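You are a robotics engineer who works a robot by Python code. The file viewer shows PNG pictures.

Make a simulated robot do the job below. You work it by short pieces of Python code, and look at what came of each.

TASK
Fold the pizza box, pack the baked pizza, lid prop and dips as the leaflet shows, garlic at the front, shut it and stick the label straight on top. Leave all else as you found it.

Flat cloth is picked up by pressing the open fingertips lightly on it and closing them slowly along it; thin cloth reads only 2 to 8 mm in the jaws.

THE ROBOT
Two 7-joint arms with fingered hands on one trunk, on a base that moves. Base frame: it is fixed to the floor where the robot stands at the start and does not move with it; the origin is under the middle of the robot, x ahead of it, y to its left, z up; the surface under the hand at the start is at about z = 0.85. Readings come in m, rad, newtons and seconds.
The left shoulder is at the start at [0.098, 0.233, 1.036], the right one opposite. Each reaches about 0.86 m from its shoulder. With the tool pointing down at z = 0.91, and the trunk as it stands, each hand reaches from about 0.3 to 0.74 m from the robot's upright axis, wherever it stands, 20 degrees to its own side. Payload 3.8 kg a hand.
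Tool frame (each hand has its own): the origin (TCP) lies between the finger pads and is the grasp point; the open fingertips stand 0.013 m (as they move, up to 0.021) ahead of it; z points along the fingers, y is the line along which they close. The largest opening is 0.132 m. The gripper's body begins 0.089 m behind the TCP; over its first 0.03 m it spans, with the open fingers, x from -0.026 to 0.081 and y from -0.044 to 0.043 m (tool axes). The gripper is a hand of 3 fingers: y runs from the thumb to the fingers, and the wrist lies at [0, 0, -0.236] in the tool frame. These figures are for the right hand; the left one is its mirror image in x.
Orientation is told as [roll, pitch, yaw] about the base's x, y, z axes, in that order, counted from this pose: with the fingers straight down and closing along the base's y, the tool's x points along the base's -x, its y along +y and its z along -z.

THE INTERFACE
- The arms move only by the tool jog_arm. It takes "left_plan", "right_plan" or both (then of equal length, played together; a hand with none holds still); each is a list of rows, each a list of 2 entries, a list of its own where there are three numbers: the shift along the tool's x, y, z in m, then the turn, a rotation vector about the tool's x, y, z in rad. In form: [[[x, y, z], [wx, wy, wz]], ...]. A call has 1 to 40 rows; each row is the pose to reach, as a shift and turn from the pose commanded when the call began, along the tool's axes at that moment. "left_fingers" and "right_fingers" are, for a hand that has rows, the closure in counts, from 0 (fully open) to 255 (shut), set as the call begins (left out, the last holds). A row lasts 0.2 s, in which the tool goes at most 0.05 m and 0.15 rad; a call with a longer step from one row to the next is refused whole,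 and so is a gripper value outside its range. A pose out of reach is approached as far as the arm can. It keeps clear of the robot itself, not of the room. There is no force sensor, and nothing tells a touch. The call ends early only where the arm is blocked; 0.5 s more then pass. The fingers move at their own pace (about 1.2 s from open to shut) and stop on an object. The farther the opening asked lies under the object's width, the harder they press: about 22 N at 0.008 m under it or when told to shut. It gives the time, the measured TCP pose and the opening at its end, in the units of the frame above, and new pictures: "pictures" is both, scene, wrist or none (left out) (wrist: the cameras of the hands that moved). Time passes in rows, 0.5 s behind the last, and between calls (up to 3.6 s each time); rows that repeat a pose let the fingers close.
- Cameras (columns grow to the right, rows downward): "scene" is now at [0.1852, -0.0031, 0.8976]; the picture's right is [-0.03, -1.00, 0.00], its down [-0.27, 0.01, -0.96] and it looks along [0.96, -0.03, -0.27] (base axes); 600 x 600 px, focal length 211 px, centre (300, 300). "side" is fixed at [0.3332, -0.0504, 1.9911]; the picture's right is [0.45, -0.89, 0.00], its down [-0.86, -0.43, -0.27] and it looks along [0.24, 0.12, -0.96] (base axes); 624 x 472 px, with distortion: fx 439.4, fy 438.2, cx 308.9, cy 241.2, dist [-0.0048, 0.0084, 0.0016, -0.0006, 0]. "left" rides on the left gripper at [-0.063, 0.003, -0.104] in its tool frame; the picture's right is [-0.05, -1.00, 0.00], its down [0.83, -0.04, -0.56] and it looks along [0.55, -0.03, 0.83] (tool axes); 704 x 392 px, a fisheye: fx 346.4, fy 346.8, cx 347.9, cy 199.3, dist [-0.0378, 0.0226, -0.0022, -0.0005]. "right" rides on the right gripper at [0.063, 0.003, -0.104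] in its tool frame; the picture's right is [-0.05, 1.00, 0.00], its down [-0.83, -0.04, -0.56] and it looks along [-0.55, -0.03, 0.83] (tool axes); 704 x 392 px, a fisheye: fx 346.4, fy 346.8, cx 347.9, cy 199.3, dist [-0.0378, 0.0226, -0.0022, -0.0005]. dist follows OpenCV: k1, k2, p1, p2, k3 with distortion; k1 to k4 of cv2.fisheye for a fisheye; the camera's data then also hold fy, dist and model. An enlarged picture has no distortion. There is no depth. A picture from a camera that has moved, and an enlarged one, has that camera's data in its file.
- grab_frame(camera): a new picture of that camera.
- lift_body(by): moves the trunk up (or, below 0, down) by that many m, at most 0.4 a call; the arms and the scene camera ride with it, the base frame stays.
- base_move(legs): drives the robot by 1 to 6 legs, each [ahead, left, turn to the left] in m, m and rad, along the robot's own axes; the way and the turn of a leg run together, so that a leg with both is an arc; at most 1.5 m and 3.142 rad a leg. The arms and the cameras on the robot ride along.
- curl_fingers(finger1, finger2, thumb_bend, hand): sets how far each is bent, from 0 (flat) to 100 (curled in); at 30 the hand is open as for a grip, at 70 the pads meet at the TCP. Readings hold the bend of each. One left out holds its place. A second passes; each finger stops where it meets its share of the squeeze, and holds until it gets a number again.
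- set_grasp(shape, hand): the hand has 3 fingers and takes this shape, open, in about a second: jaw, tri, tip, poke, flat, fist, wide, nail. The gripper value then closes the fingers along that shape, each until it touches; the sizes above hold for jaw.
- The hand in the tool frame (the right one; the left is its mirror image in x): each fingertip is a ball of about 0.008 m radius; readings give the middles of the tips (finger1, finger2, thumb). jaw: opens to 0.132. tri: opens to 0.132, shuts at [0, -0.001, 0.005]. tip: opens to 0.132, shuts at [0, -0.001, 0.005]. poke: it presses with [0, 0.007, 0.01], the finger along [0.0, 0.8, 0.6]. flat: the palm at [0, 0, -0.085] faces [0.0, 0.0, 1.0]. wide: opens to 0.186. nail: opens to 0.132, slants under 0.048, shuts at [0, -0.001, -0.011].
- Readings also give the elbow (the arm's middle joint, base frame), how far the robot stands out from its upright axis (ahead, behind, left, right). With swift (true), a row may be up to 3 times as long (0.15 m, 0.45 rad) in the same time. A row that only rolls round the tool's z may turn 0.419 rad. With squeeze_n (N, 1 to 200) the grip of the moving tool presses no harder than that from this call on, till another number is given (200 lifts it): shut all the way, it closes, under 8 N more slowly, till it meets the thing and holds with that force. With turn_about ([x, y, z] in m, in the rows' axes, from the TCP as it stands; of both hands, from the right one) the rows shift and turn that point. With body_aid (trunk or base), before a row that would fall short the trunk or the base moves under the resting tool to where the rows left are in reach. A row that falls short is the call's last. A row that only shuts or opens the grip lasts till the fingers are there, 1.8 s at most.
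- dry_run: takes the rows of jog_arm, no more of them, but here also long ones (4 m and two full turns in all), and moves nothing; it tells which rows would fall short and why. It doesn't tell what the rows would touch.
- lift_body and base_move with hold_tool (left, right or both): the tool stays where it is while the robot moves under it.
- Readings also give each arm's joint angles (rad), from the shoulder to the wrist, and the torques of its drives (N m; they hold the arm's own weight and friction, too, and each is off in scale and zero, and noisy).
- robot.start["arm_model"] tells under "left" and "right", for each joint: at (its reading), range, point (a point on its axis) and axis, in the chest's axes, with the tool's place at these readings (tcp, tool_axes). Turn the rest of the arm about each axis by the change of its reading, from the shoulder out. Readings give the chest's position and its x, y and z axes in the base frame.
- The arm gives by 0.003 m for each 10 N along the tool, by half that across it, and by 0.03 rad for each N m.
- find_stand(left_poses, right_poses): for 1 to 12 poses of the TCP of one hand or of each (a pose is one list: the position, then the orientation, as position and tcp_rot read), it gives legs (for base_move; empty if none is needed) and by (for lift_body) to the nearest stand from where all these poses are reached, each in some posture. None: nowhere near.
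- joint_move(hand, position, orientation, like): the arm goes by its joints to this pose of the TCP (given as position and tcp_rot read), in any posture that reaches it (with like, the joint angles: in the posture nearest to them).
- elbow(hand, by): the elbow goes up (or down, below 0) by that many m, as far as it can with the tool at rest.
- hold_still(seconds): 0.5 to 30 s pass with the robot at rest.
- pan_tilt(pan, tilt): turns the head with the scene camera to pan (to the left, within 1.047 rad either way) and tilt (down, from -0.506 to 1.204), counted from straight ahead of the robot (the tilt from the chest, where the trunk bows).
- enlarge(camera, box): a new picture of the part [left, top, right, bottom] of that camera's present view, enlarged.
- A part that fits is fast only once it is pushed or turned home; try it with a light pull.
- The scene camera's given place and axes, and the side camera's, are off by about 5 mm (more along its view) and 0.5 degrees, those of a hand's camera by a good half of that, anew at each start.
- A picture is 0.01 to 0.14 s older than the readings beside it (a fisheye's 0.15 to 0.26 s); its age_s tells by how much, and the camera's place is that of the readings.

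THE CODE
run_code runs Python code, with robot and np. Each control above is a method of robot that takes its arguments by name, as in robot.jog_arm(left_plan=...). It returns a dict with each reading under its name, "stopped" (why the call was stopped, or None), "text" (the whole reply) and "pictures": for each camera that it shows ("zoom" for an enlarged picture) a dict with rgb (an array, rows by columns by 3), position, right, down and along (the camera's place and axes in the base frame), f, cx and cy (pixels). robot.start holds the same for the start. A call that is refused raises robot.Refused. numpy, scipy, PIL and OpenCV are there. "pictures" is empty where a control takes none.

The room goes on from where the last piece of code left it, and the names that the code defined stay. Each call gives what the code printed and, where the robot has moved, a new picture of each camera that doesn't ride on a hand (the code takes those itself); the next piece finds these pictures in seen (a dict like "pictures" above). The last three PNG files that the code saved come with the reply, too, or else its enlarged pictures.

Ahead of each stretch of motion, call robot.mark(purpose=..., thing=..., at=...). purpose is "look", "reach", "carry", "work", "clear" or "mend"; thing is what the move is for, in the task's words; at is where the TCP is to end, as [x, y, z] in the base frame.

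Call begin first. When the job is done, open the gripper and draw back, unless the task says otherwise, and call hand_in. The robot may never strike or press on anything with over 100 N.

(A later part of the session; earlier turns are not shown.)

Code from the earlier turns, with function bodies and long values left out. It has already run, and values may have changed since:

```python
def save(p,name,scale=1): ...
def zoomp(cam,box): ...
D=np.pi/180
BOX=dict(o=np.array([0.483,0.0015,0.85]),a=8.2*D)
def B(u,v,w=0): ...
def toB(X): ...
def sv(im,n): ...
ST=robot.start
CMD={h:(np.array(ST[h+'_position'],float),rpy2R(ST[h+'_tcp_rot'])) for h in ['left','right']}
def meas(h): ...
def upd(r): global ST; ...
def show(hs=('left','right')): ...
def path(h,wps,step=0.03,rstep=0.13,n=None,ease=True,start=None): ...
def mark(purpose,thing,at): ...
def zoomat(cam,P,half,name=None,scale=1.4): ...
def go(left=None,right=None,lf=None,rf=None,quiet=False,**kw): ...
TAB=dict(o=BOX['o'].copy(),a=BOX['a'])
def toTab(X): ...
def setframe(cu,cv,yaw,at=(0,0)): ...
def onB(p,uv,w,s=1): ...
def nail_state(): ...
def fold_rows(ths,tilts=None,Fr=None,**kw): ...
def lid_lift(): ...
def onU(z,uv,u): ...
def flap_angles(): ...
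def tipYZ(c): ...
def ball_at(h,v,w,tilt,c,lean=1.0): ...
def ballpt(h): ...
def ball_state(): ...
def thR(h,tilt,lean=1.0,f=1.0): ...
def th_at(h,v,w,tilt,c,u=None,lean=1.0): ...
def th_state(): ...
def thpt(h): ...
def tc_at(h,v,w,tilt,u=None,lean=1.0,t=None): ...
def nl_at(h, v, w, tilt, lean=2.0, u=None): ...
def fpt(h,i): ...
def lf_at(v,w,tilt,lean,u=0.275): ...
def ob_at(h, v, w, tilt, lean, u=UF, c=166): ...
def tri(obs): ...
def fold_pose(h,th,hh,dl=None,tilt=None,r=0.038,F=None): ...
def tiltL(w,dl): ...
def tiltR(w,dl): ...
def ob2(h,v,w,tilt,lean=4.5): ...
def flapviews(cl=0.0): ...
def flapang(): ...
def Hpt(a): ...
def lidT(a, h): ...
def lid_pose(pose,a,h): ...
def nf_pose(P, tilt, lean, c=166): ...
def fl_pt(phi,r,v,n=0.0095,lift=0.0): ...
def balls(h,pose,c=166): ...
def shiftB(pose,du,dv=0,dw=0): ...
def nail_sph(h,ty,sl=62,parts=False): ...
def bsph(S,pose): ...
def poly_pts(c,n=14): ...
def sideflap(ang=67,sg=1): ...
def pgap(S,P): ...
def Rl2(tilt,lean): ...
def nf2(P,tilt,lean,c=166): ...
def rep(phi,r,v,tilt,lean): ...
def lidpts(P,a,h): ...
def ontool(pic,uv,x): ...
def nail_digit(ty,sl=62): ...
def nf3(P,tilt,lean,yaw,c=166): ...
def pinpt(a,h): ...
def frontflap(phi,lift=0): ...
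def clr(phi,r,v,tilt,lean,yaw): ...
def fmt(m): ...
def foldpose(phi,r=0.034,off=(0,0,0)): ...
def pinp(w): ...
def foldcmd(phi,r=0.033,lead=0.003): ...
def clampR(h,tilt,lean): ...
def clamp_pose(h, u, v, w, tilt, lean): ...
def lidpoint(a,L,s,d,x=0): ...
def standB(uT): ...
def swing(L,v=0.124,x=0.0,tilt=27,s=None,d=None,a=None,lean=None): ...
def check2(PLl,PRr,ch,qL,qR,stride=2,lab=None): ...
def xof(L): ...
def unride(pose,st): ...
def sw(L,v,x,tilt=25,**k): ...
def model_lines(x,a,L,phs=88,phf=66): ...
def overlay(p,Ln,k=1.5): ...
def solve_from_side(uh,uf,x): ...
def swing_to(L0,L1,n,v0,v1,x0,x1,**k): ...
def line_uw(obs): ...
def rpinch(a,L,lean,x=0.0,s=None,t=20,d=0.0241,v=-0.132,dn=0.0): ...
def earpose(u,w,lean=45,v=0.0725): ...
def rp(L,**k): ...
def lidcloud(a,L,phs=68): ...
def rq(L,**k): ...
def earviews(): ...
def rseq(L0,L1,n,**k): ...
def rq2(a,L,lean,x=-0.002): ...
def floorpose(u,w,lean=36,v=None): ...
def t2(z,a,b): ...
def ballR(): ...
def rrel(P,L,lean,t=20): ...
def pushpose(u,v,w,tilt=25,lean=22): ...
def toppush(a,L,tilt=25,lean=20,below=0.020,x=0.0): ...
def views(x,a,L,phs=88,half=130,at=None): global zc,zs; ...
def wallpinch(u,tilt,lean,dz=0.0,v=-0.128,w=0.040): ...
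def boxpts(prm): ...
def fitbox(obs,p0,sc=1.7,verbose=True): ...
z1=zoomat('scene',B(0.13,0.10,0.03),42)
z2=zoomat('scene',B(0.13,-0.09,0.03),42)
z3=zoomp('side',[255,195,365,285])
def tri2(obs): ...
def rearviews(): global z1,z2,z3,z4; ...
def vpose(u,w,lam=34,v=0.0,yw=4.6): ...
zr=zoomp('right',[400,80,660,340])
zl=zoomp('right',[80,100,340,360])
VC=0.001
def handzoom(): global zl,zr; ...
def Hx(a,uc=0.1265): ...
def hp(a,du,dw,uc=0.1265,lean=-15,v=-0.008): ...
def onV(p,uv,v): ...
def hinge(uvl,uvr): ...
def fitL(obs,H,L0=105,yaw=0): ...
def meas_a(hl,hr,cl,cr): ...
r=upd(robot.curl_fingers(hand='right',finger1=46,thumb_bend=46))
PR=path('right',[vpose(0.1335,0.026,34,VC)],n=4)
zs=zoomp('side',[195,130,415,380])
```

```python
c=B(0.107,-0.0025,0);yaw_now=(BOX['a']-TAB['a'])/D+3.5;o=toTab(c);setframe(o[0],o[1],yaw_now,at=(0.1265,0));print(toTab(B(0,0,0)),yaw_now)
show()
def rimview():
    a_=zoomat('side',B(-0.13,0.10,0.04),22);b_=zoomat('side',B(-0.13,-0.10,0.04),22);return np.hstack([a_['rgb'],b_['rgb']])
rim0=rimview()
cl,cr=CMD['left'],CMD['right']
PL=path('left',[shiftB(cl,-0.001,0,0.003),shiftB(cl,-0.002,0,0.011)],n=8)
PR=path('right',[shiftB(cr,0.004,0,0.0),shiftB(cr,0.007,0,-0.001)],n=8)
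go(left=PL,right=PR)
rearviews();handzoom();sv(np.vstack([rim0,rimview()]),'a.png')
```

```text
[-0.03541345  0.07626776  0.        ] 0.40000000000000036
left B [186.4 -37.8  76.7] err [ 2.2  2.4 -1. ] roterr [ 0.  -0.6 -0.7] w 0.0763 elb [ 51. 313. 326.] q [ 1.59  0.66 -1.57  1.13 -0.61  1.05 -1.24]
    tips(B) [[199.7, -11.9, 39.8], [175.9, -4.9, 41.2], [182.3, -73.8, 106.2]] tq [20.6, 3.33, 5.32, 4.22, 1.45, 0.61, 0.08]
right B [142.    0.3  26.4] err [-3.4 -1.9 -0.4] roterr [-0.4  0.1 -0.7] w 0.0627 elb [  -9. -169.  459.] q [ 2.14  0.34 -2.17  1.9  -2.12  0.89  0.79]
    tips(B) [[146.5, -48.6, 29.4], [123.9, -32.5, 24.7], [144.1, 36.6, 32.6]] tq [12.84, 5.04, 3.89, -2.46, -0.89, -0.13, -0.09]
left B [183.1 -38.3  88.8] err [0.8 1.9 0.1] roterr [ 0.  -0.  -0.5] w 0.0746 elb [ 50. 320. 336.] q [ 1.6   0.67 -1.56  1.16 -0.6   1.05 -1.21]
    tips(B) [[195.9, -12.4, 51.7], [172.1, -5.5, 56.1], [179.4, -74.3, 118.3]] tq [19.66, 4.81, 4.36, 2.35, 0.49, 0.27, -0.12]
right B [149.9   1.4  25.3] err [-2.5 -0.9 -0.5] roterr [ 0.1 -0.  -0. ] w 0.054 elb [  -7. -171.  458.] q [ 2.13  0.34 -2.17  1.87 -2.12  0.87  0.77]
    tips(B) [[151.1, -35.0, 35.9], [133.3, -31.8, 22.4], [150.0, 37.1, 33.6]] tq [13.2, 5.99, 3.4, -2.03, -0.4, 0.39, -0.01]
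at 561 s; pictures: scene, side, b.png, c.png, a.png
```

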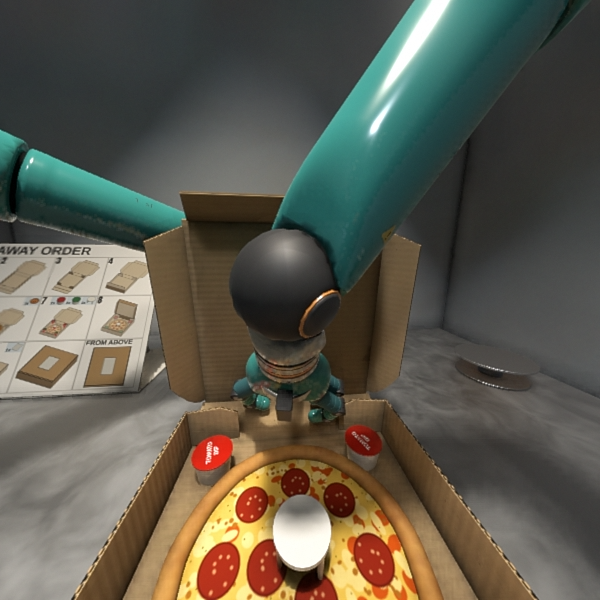

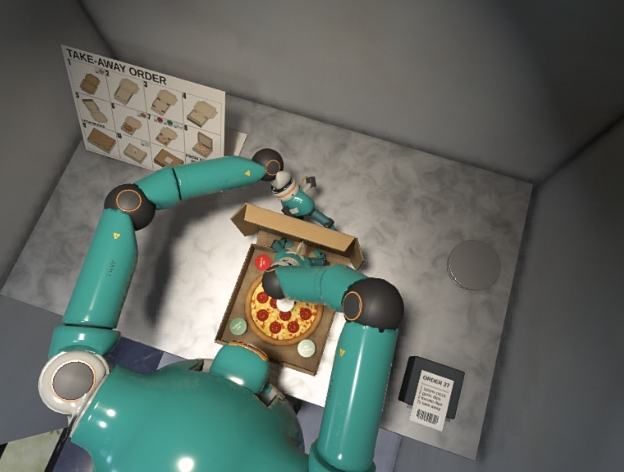

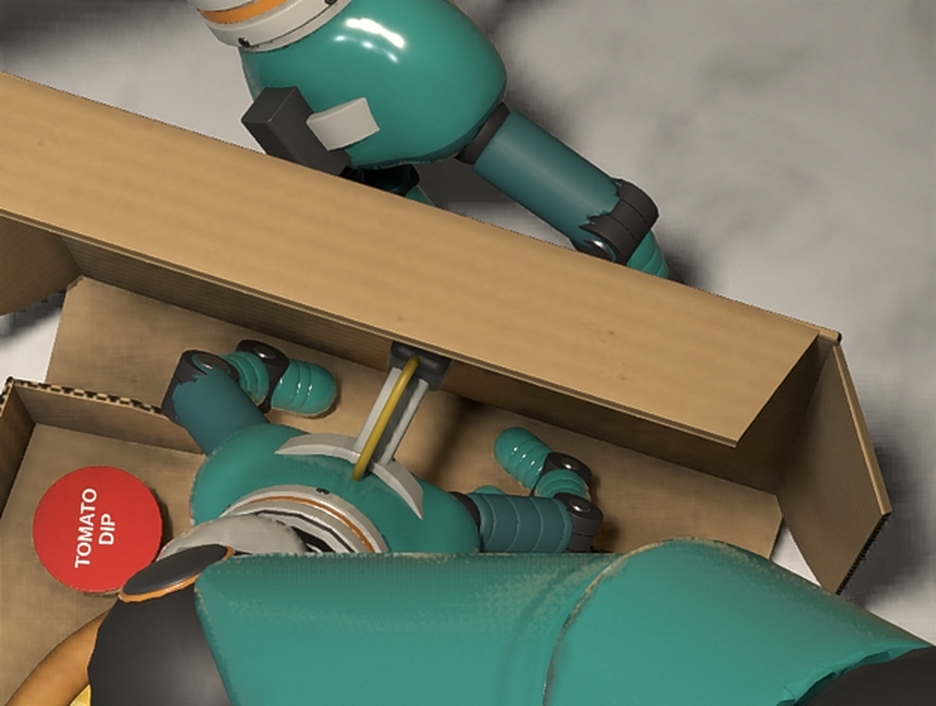

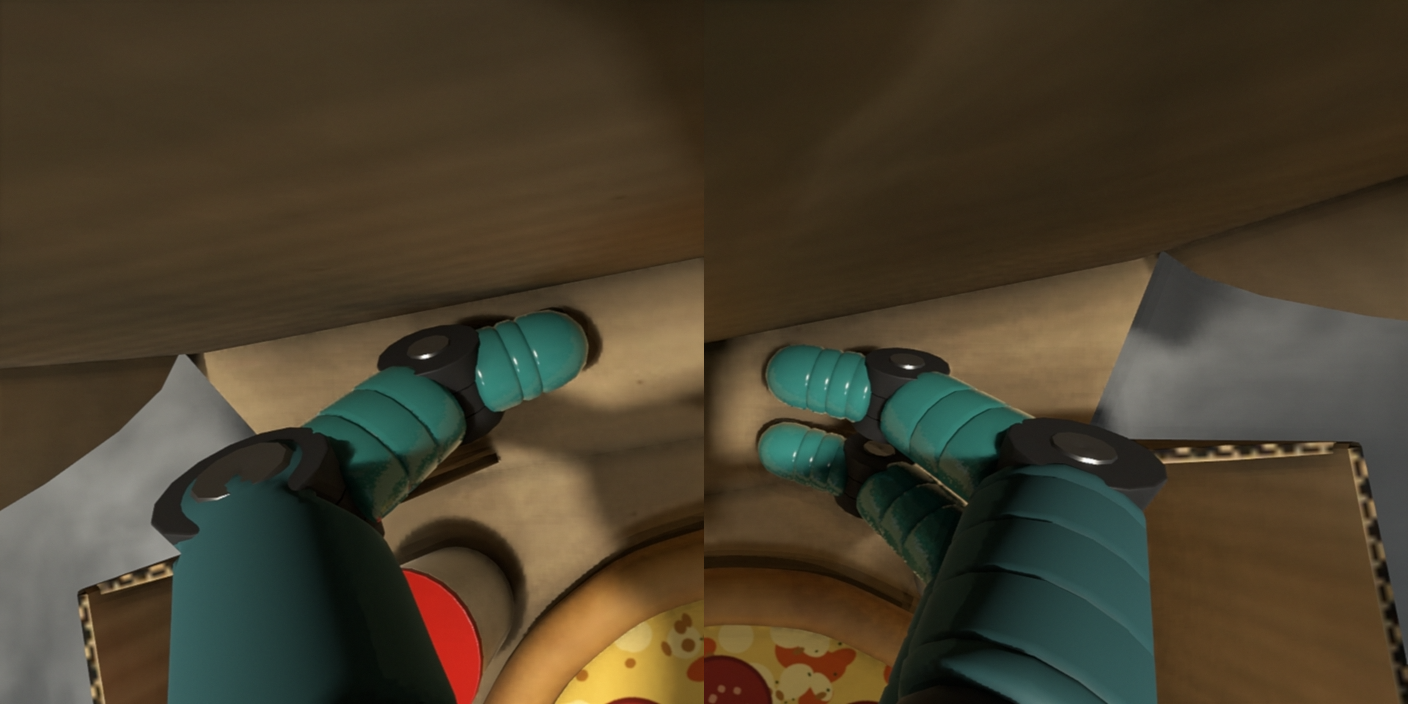

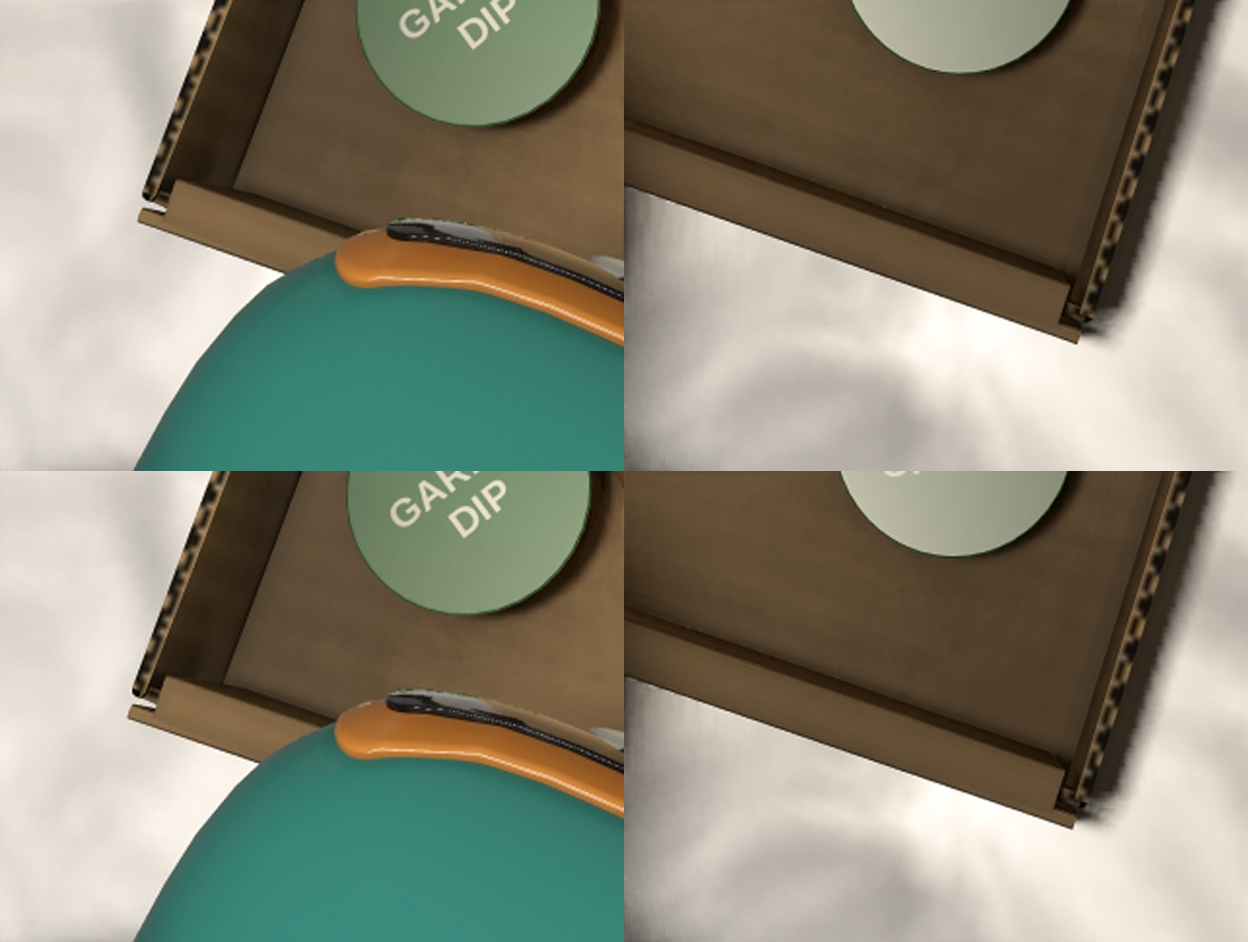

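```python
cl,cr=CMD['left'],CMD['right']
PL=path('left',[pushpose(0.183,-0.007,0.050,44,-15),pushpose(0.190,-0.007,0.034,44,-15),pushpose(0.189,-0.006,0.020,44,-15)],n=9)
PR=[cr]*2+path('right',[shiftB(cr,-0.003,0,0.02),vpose(0.141,0.078,34,VC)],n=7)
mark('mend','rear ears of the pizza box',PR[-1][0])
go(left=PL,right=PR,quiet=True)
upd(robot.set_grasp(shape='jaw',hand='right'))
upd(robot.curl_fingers(hand='right',finger2=63));show();print(ST['right_bend'],ST['right_fingertips'])
rearviews();zr=zoomp('right',[400,80,660,340]);zl=zoomp('right',[80,100,340,360]);sv(np.hstack([zl['rgb'],zr['rgb']]),'c.png')
```

```text
left B [201.2 -35.   52.6] err [-0.7  2.2  0.1] roterr [-0.1 -0.2 -0.2] w 0.0736 elb [ 50. 312. 309.] q [ 1.54  0.62 -1.56  1.05 -0.61  1.02 -1.24]
    tips(B) [[212.4, -8.4, 15.5], [188.2, -3.5, 20.2], [199.8, -71.1, 82.2]] tq [19.6, 5.0, 3.87, 2.12, 0.18, -0.05, -0.23]
right B [132.5   0.   78.3] err [-0.7 -0.9 -0.5] roterr [ 0.   0.  -0.2] w 0.1342 elb [ -31. -187.  507.] q [ 2.27  0.43 -2.15  2.01 -2.07  0.84  0.72]
    tips(B) [[141.0, -74.9, 77.0], [126.2, -25.8, 63.1], [139.4, 75.1, 78.9]] tq [13.06, 5.83, 3.92, -1.94, -0.37, 0.28, 0.01]
[30.0, 58.0, 31.0] [[0.0126, 0.0741, 0.0059], [-0.0115, 0.0269, 0.0091], [-0.0003, -0.0753, 0.0032]]
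at 565 s; pictures: scene, side, a.png, b.png, c.png
```

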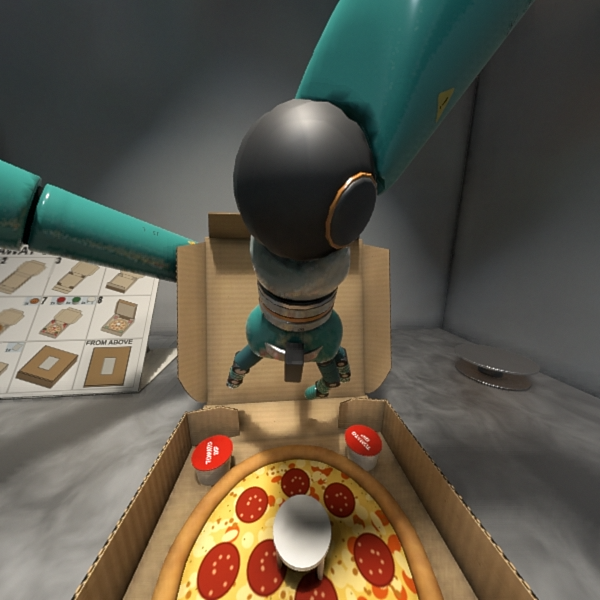

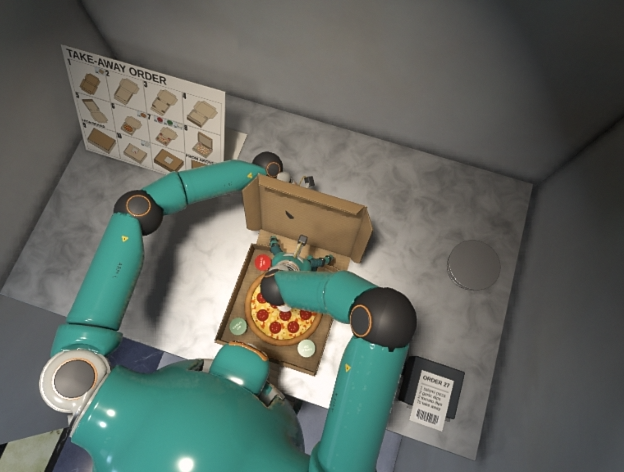

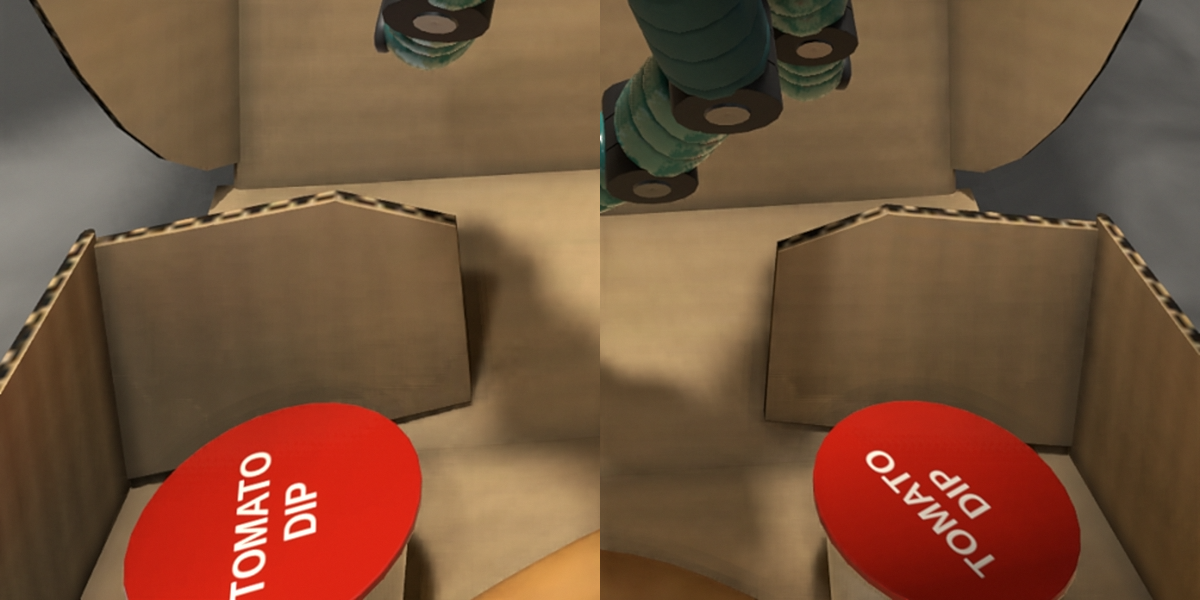

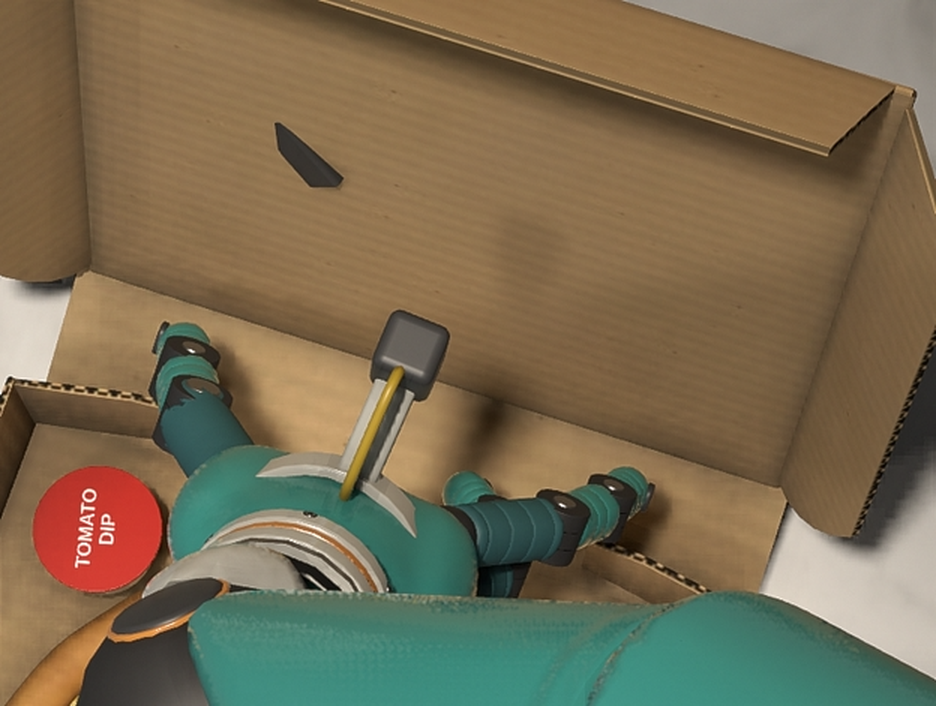

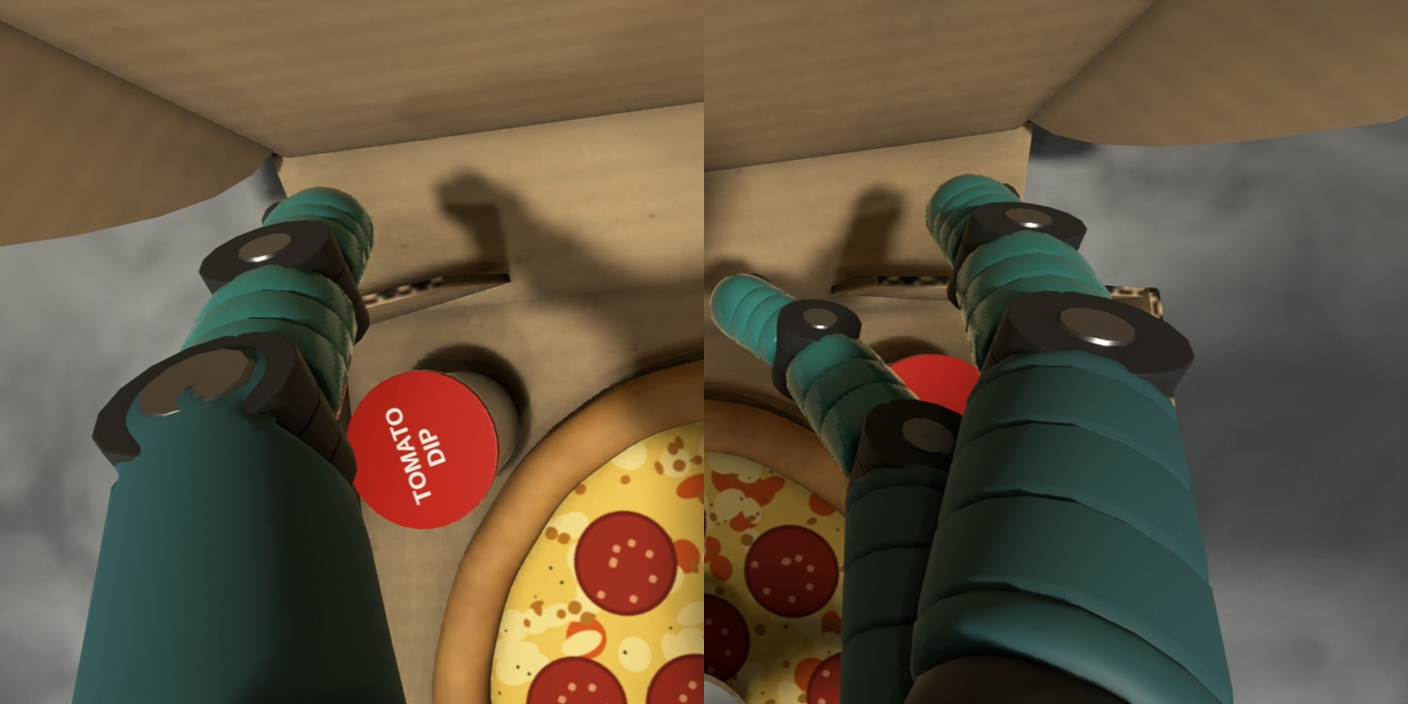

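```python
for nm,z,uv,w in (('L top',zl,(442,280),0.046),('L bot',zl,(509,280),0.0075),('R top',zr,(175,279),0.046),('R bot',zr,(128,291),0.0075),('H l',zl,(279,156),0.024),('H r',zr,(326,124),0.024),('crease',zl,(600,294),0.003),('wall end r',zr,(450,290),0.054),('dip l',zl,(423,449),0.031)):
    print(nm,onB(z,uv,w).round(4))
print('Hl',tri([(zl,np.array((279,156))),(z3,np.array((84,272))/1.5)]));print('Hr',tri([(zr,np.array((326,124))),(z3,np.array((785,488))/1.5)]))
print('side wall end L',onB(z3,(10,380),0.054,1.5).round(4),'scene crease',onB(z1,(520,444),0.003).round(4),onB(z2,(100,470),0.003).round(4))
r=upd(robot.grab_frame(camera='right'));print(ST['right_bend'],ST['right_fingertips'])
```

```text
L top [0.1303 0.0707 0.046 ]
L bot [0.129  0.0695 0.0075]
R top [ 0.1308 -0.0702  0.046 ]
R bot [ 0.1297 -0.0692  0.0075]
H l [0.1721 0.1269 0.024 ]
H r [ 0.1734 -0.1287  0.024 ]
crease [0.1215 0.0427 0.003 ]
wall end r [ 0.1199 -0.133   0.054 ]
dip l [0.0853 0.089  0.031 ]
Hl (array([0.1705, 0.1239, 0.0278]), array([0.0006, 0.0006]))
Hr (array([ 0.1712, -0.1237,  0.0314]), array([0.0003, 0.0003]))
side wall end L [0.1206 0.1289 0.054 ] scene crease [0.123  0.0621 0.003 ] [ 0.1227 -0.0481  0.003 ]
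[30.0, 58.0, 31.0] [[0.0126, 0.0741, 0.0059], [-0.0115, 0.0269, 0.0091], [-0.0003, -0.0753, 0.0032]]
at 565 s; pictures: none, as the robot has not moved
```

```python
BOX['o']=B(-0.004,0,0)
LAM=28
PR=path('right',[vpose(0.147,0.060,30,VC),vpose(0.1465,0.046,LAM,VC),vpose(0.140,0.035,LAM,VC),vpose(0.1327,0.0245,LAM,VC),vpose(0.1325,0.0195,LAM,VC)],n=13)
mark('mend','rear ears of the pizza box',PR[-1][0])
go(right=PR);print(ST['right_bend'],ST['right_fingertips'])
ew=toB(meas('right')[0])[2]-toB(CMD['right'][0])[2];assert 0.002<ew<0.007,ew
W=[hp(26,0.008,-0.0055),hp(36,0.0065,-0.005),hp(50,0.005,-0.005)]
PL=path('left',W,n=11)
mark('work','pizza box back wall',PL[-1][0])
go(left=PL);show(('right',))
rearviews();handzoom()
```

```text
right B [123.8  -1.3  23.7] err [-1.  -2.2  2.6] roterr [ 0.1 -0.3 -0.3] w 0.1342 elb [ -11. -181.  466.] q [ 2.15  0.38 -2.17  1.94 -2.06  0.79  0.69]
    tips(B) [[132.0, -76.2, 21.5], [114.6, -20.2, 12.5], [130.7, 73.8, 23.8]] tq [11.29, 3.59, 3.31, -0.79, 0.2, -0.28, 0.02]
[30.0, 64.0, 31.0] [[0.0126, 0.0741, 0.0059], [-0.0117, 0.02, 0.0055], [-0.0003, -0.0753, 0.0032]]
left B [179.8 -38.1  71.1] err [0.7 1.1 0.2] roterr [-0.1 -0.5 -0.5] w 0.0737 elb [ 52. 332. 333.] q [ 1.59  0.71 -1.61  1.25 -0.6   0.92 -1.18]
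    tips(B) [[191.4, -11.5, 34.1], [167.2, -6.5, 38.6], [178.1, -74.1, 100.7]] tq [18.03, 3.79, 4.26, 3.03, 0.64, 0.85, -0.08]
right B [122.3  -0.2  23.7] err [-2.5 -1.2  2.6] roterr [ 0.1 -0.1 -0.3] w 0.1341 elb [  -8. -183.  468.] q [ 2.16  0.38 -2.17  1.94 -2.06  0.79  0.69]
    tips(B) [[130.5, -75.2, 21.5], [112.1, -19.0, 12.8], [129.3, 74.8, 23.7]] tq [11.75, 5.45, 2.48, -1.21, -0.05, 0.13, 0.0]
at 571 s; pictures: scene, side, a.png, b.png, c.png
```

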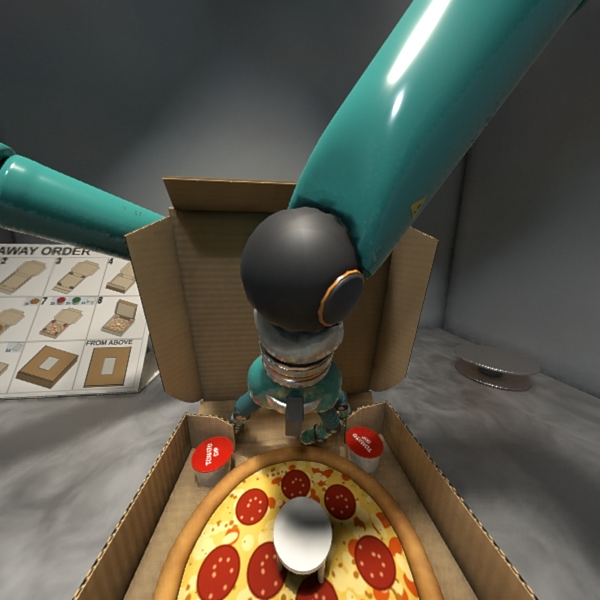

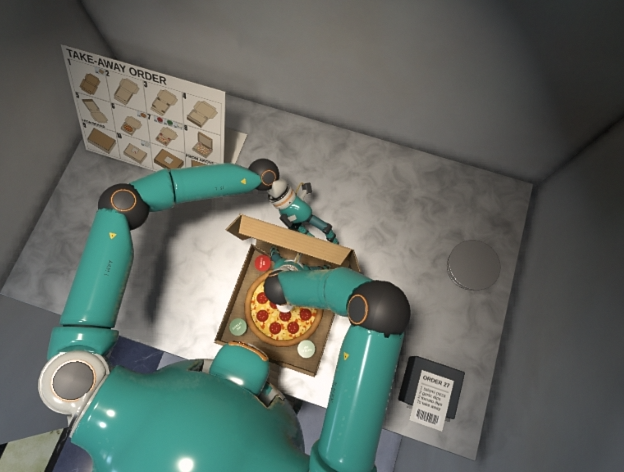

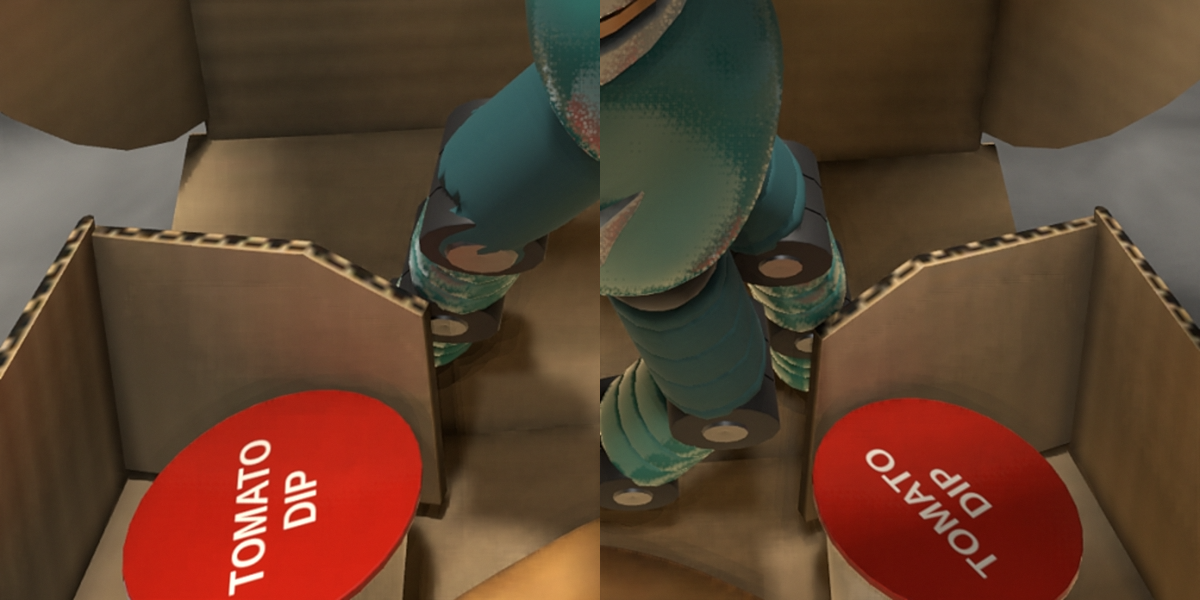

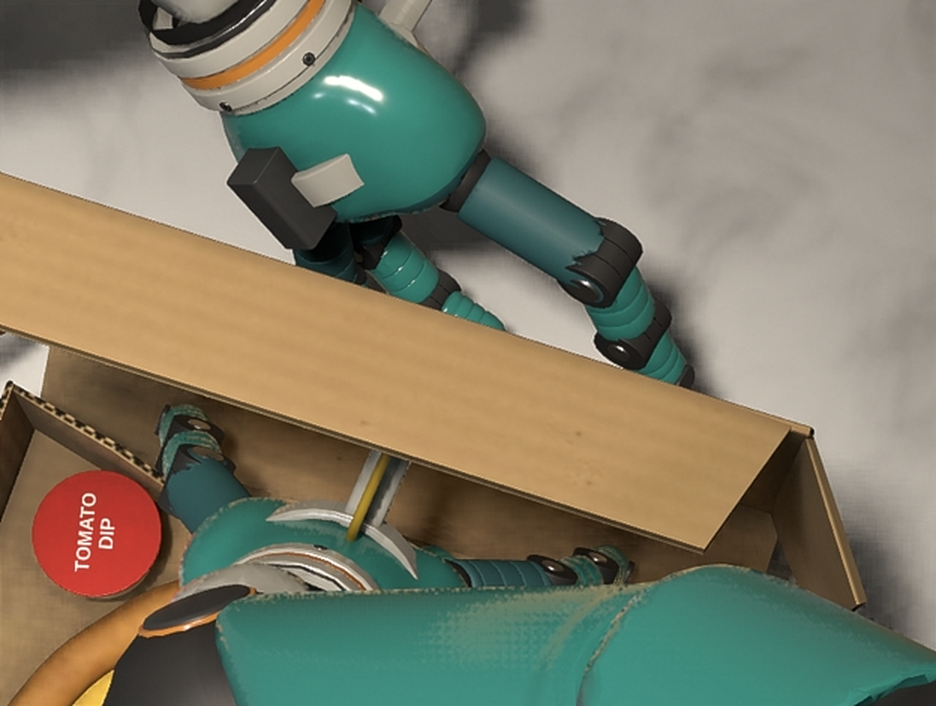

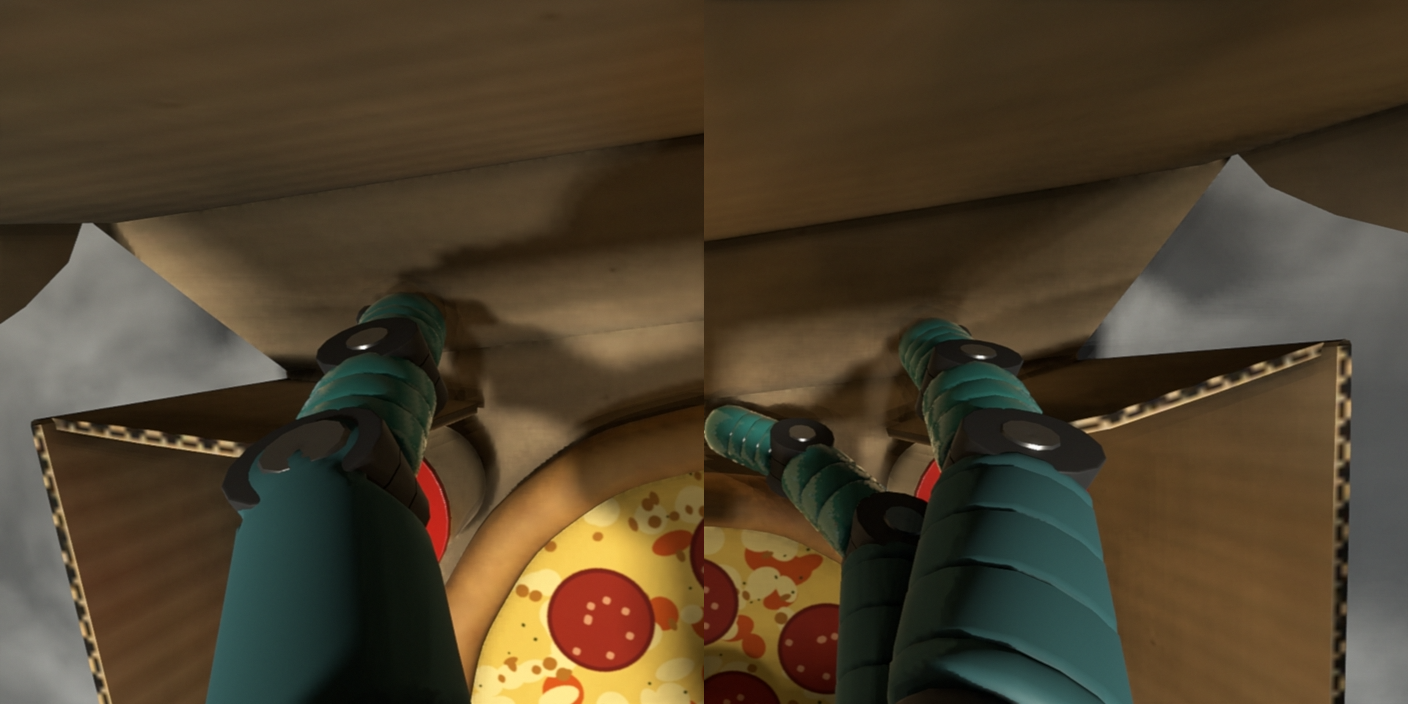

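```python
meas_a((92,223),(1234-704,156),(288,378),(1075-704,359))
PR=path('right',[vpose(0.1355,0.0235,LAM,VC)],n=7)
PL=path('left',[hp(56,0.004,-0.0055),hp(64,0.003,-0.006)],n=7)
go(left=PL,right=PR)
rearviews();handzoom()
```

```text
H [0.1596 0.123  0.048 ] [ 0.1616 -0.127   0.0438] C [0.1211 0.132  0.003 ] [ 0.1216 -0.129   0.003 ] a 49.7 len 0.0576
left B [170.  -37.8  76.7] err [ 4.   1.4 -0.3] roterr [-0.2 -1.3 -0.6] w 0.0742 elb [ 49. 342. 340.] q [ 1.6   0.74 -1.61  1.32 -0.62  0.88 -1.15]
    tips(B) [[182.2, -11.3, 39.8], [157.9, -5.6, 42.7], [167.8, -73.8, 106.4]] tq [17.68, 1.85, 3.86, 6.57, 1.51, 2.4, 0.28]
right B [121.4   0.7  26.1] err [-6.5 -0.2  1. ] roterr [0.2 0.1 0. ] w 0.1351 elb [ -12. -177.  472.] q [ 2.16  0.38 -2.17  1.95 -2.05  0.79  0.68]
    tips(B) [[129.5, -75.1, 24.9], [111.2, -18.1, 15.2], [127.9, 75.8, 26.3]] tq [14.67, 8.22, 2.53, -5.74, -1.51, 1.14, 0.04]
at 573 s; pictures: scene, side, a.png, b.png, c.png
```

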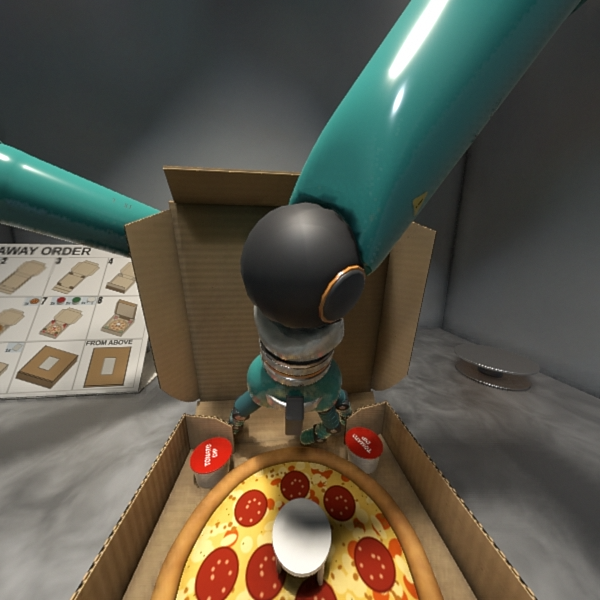

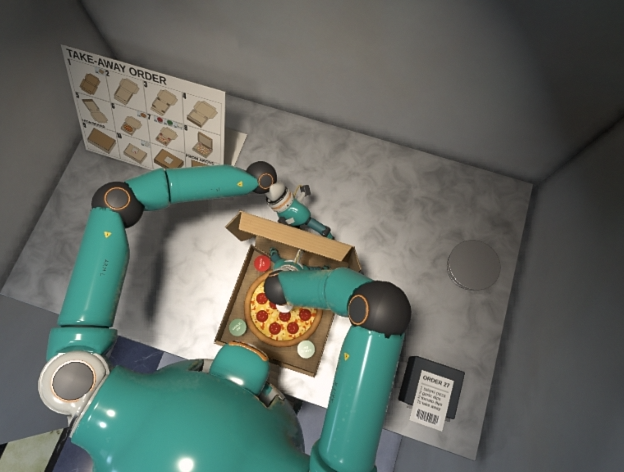

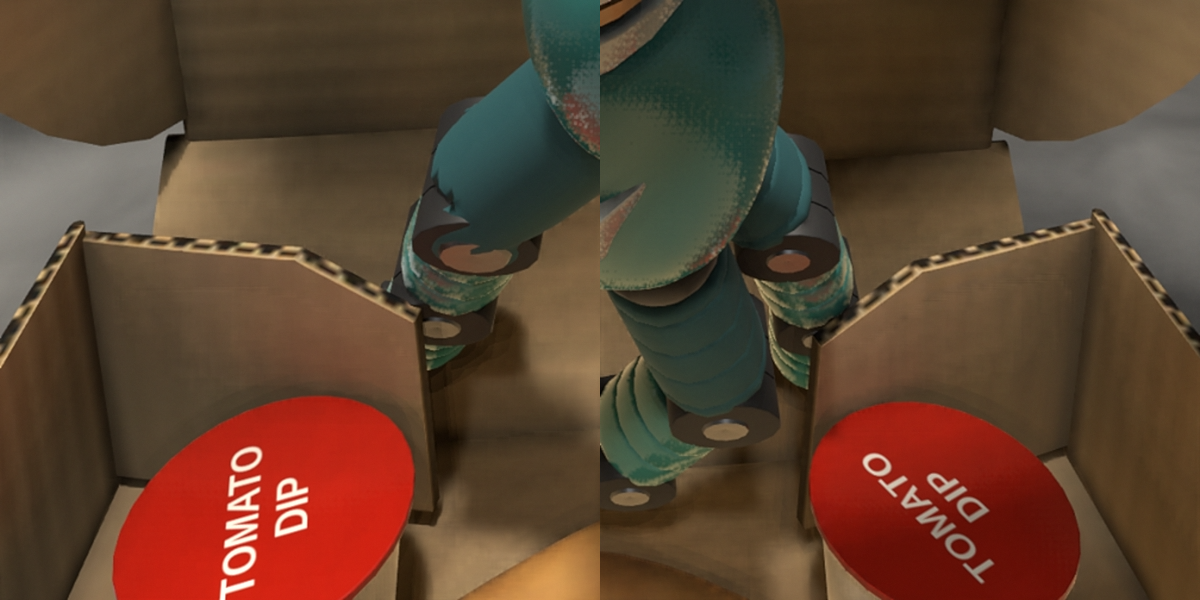

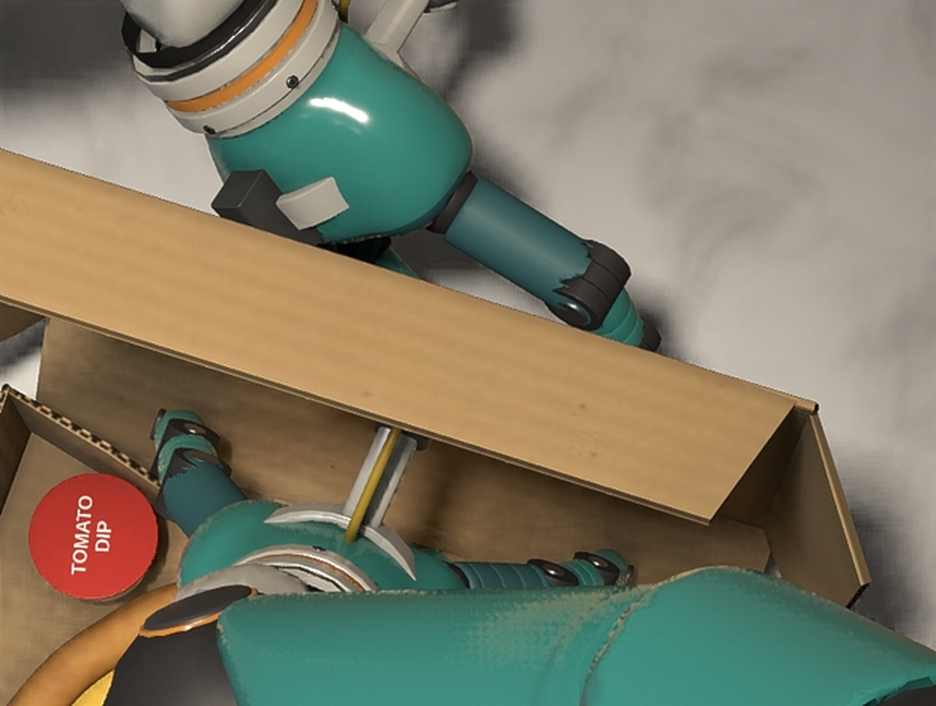

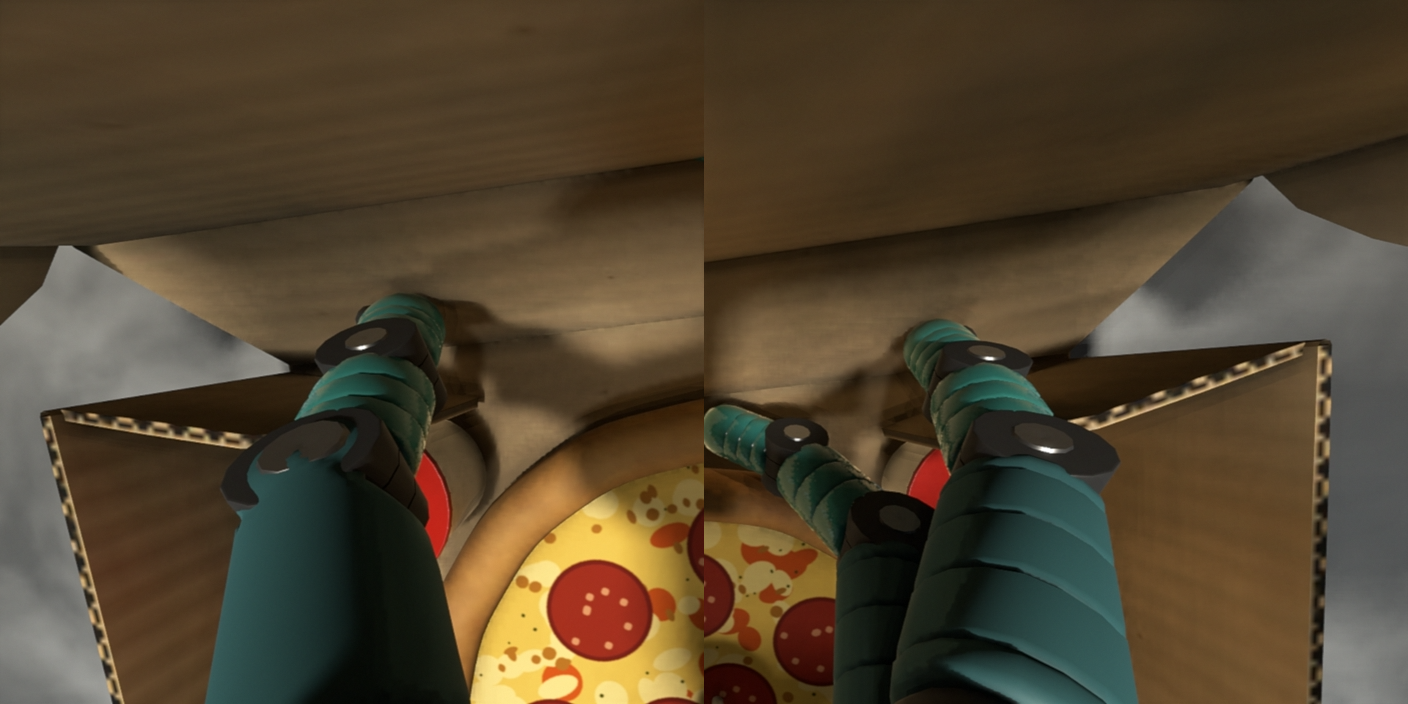

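```python
meas_a((70,246),(1260-704,177),(290,372),(1068-704,358))
go(right=[CMD['right']]*3,rf=130);print(ST['right_bend'],ST['right_fingertips']);show(('left',))
rearviews();handzoom()
```

```text
H [0.1513 0.123  0.0534] [ 0.154  -0.127   0.0495] C [0.119  0.1319 0.003 ] [ 0.1205 -0.1289  0.003 ] a 58.0 len 0.0583
right B [121.1   1.3  27.4] err [-6.7  0.3  2.3] roterr [ 0.2  0.1 -0. ] w 0.0849 elb [ -11. -181.  470.] q [ 2.17  0.38 -2.16  1.95 -2.05  0.79  0.68]
    tips(B) [[128.3, -60.1, 27.7], [110.1, -38.2, 15.2], [127.4, 55.3, 26.6]] tq [12.73, 6.66, 1.27, -5.42, -1.23, 1.14, -0.01]
[39.0, 50.0, 43.0] [[0.0115, 0.0606, 0.0029], [-0.0122, 0.0406, 0.0055], [0.0007, -0.0543, 0.0038]]
left B [169.9 -37.4  76.3] err [ 3.8  1.8 -0.7] roterr [-0.2 -1.3 -0.6] w 0.074 elb [ 49. 342. 340.] q [ 1.6   0.74 -1.61  1.32 -0.62  0.88 -1.15]
    tips(B) [[182.0, -10.9, 39.4], [159.0, -5.9, 43.1], [167.7, -73.3, 106.0]] tq [17.92, 1.26, 4.43, 7.21, 1.63, 2.43, 0.38]
at 574 s; pictures: scene, side, a.png, b.png, c.png
```

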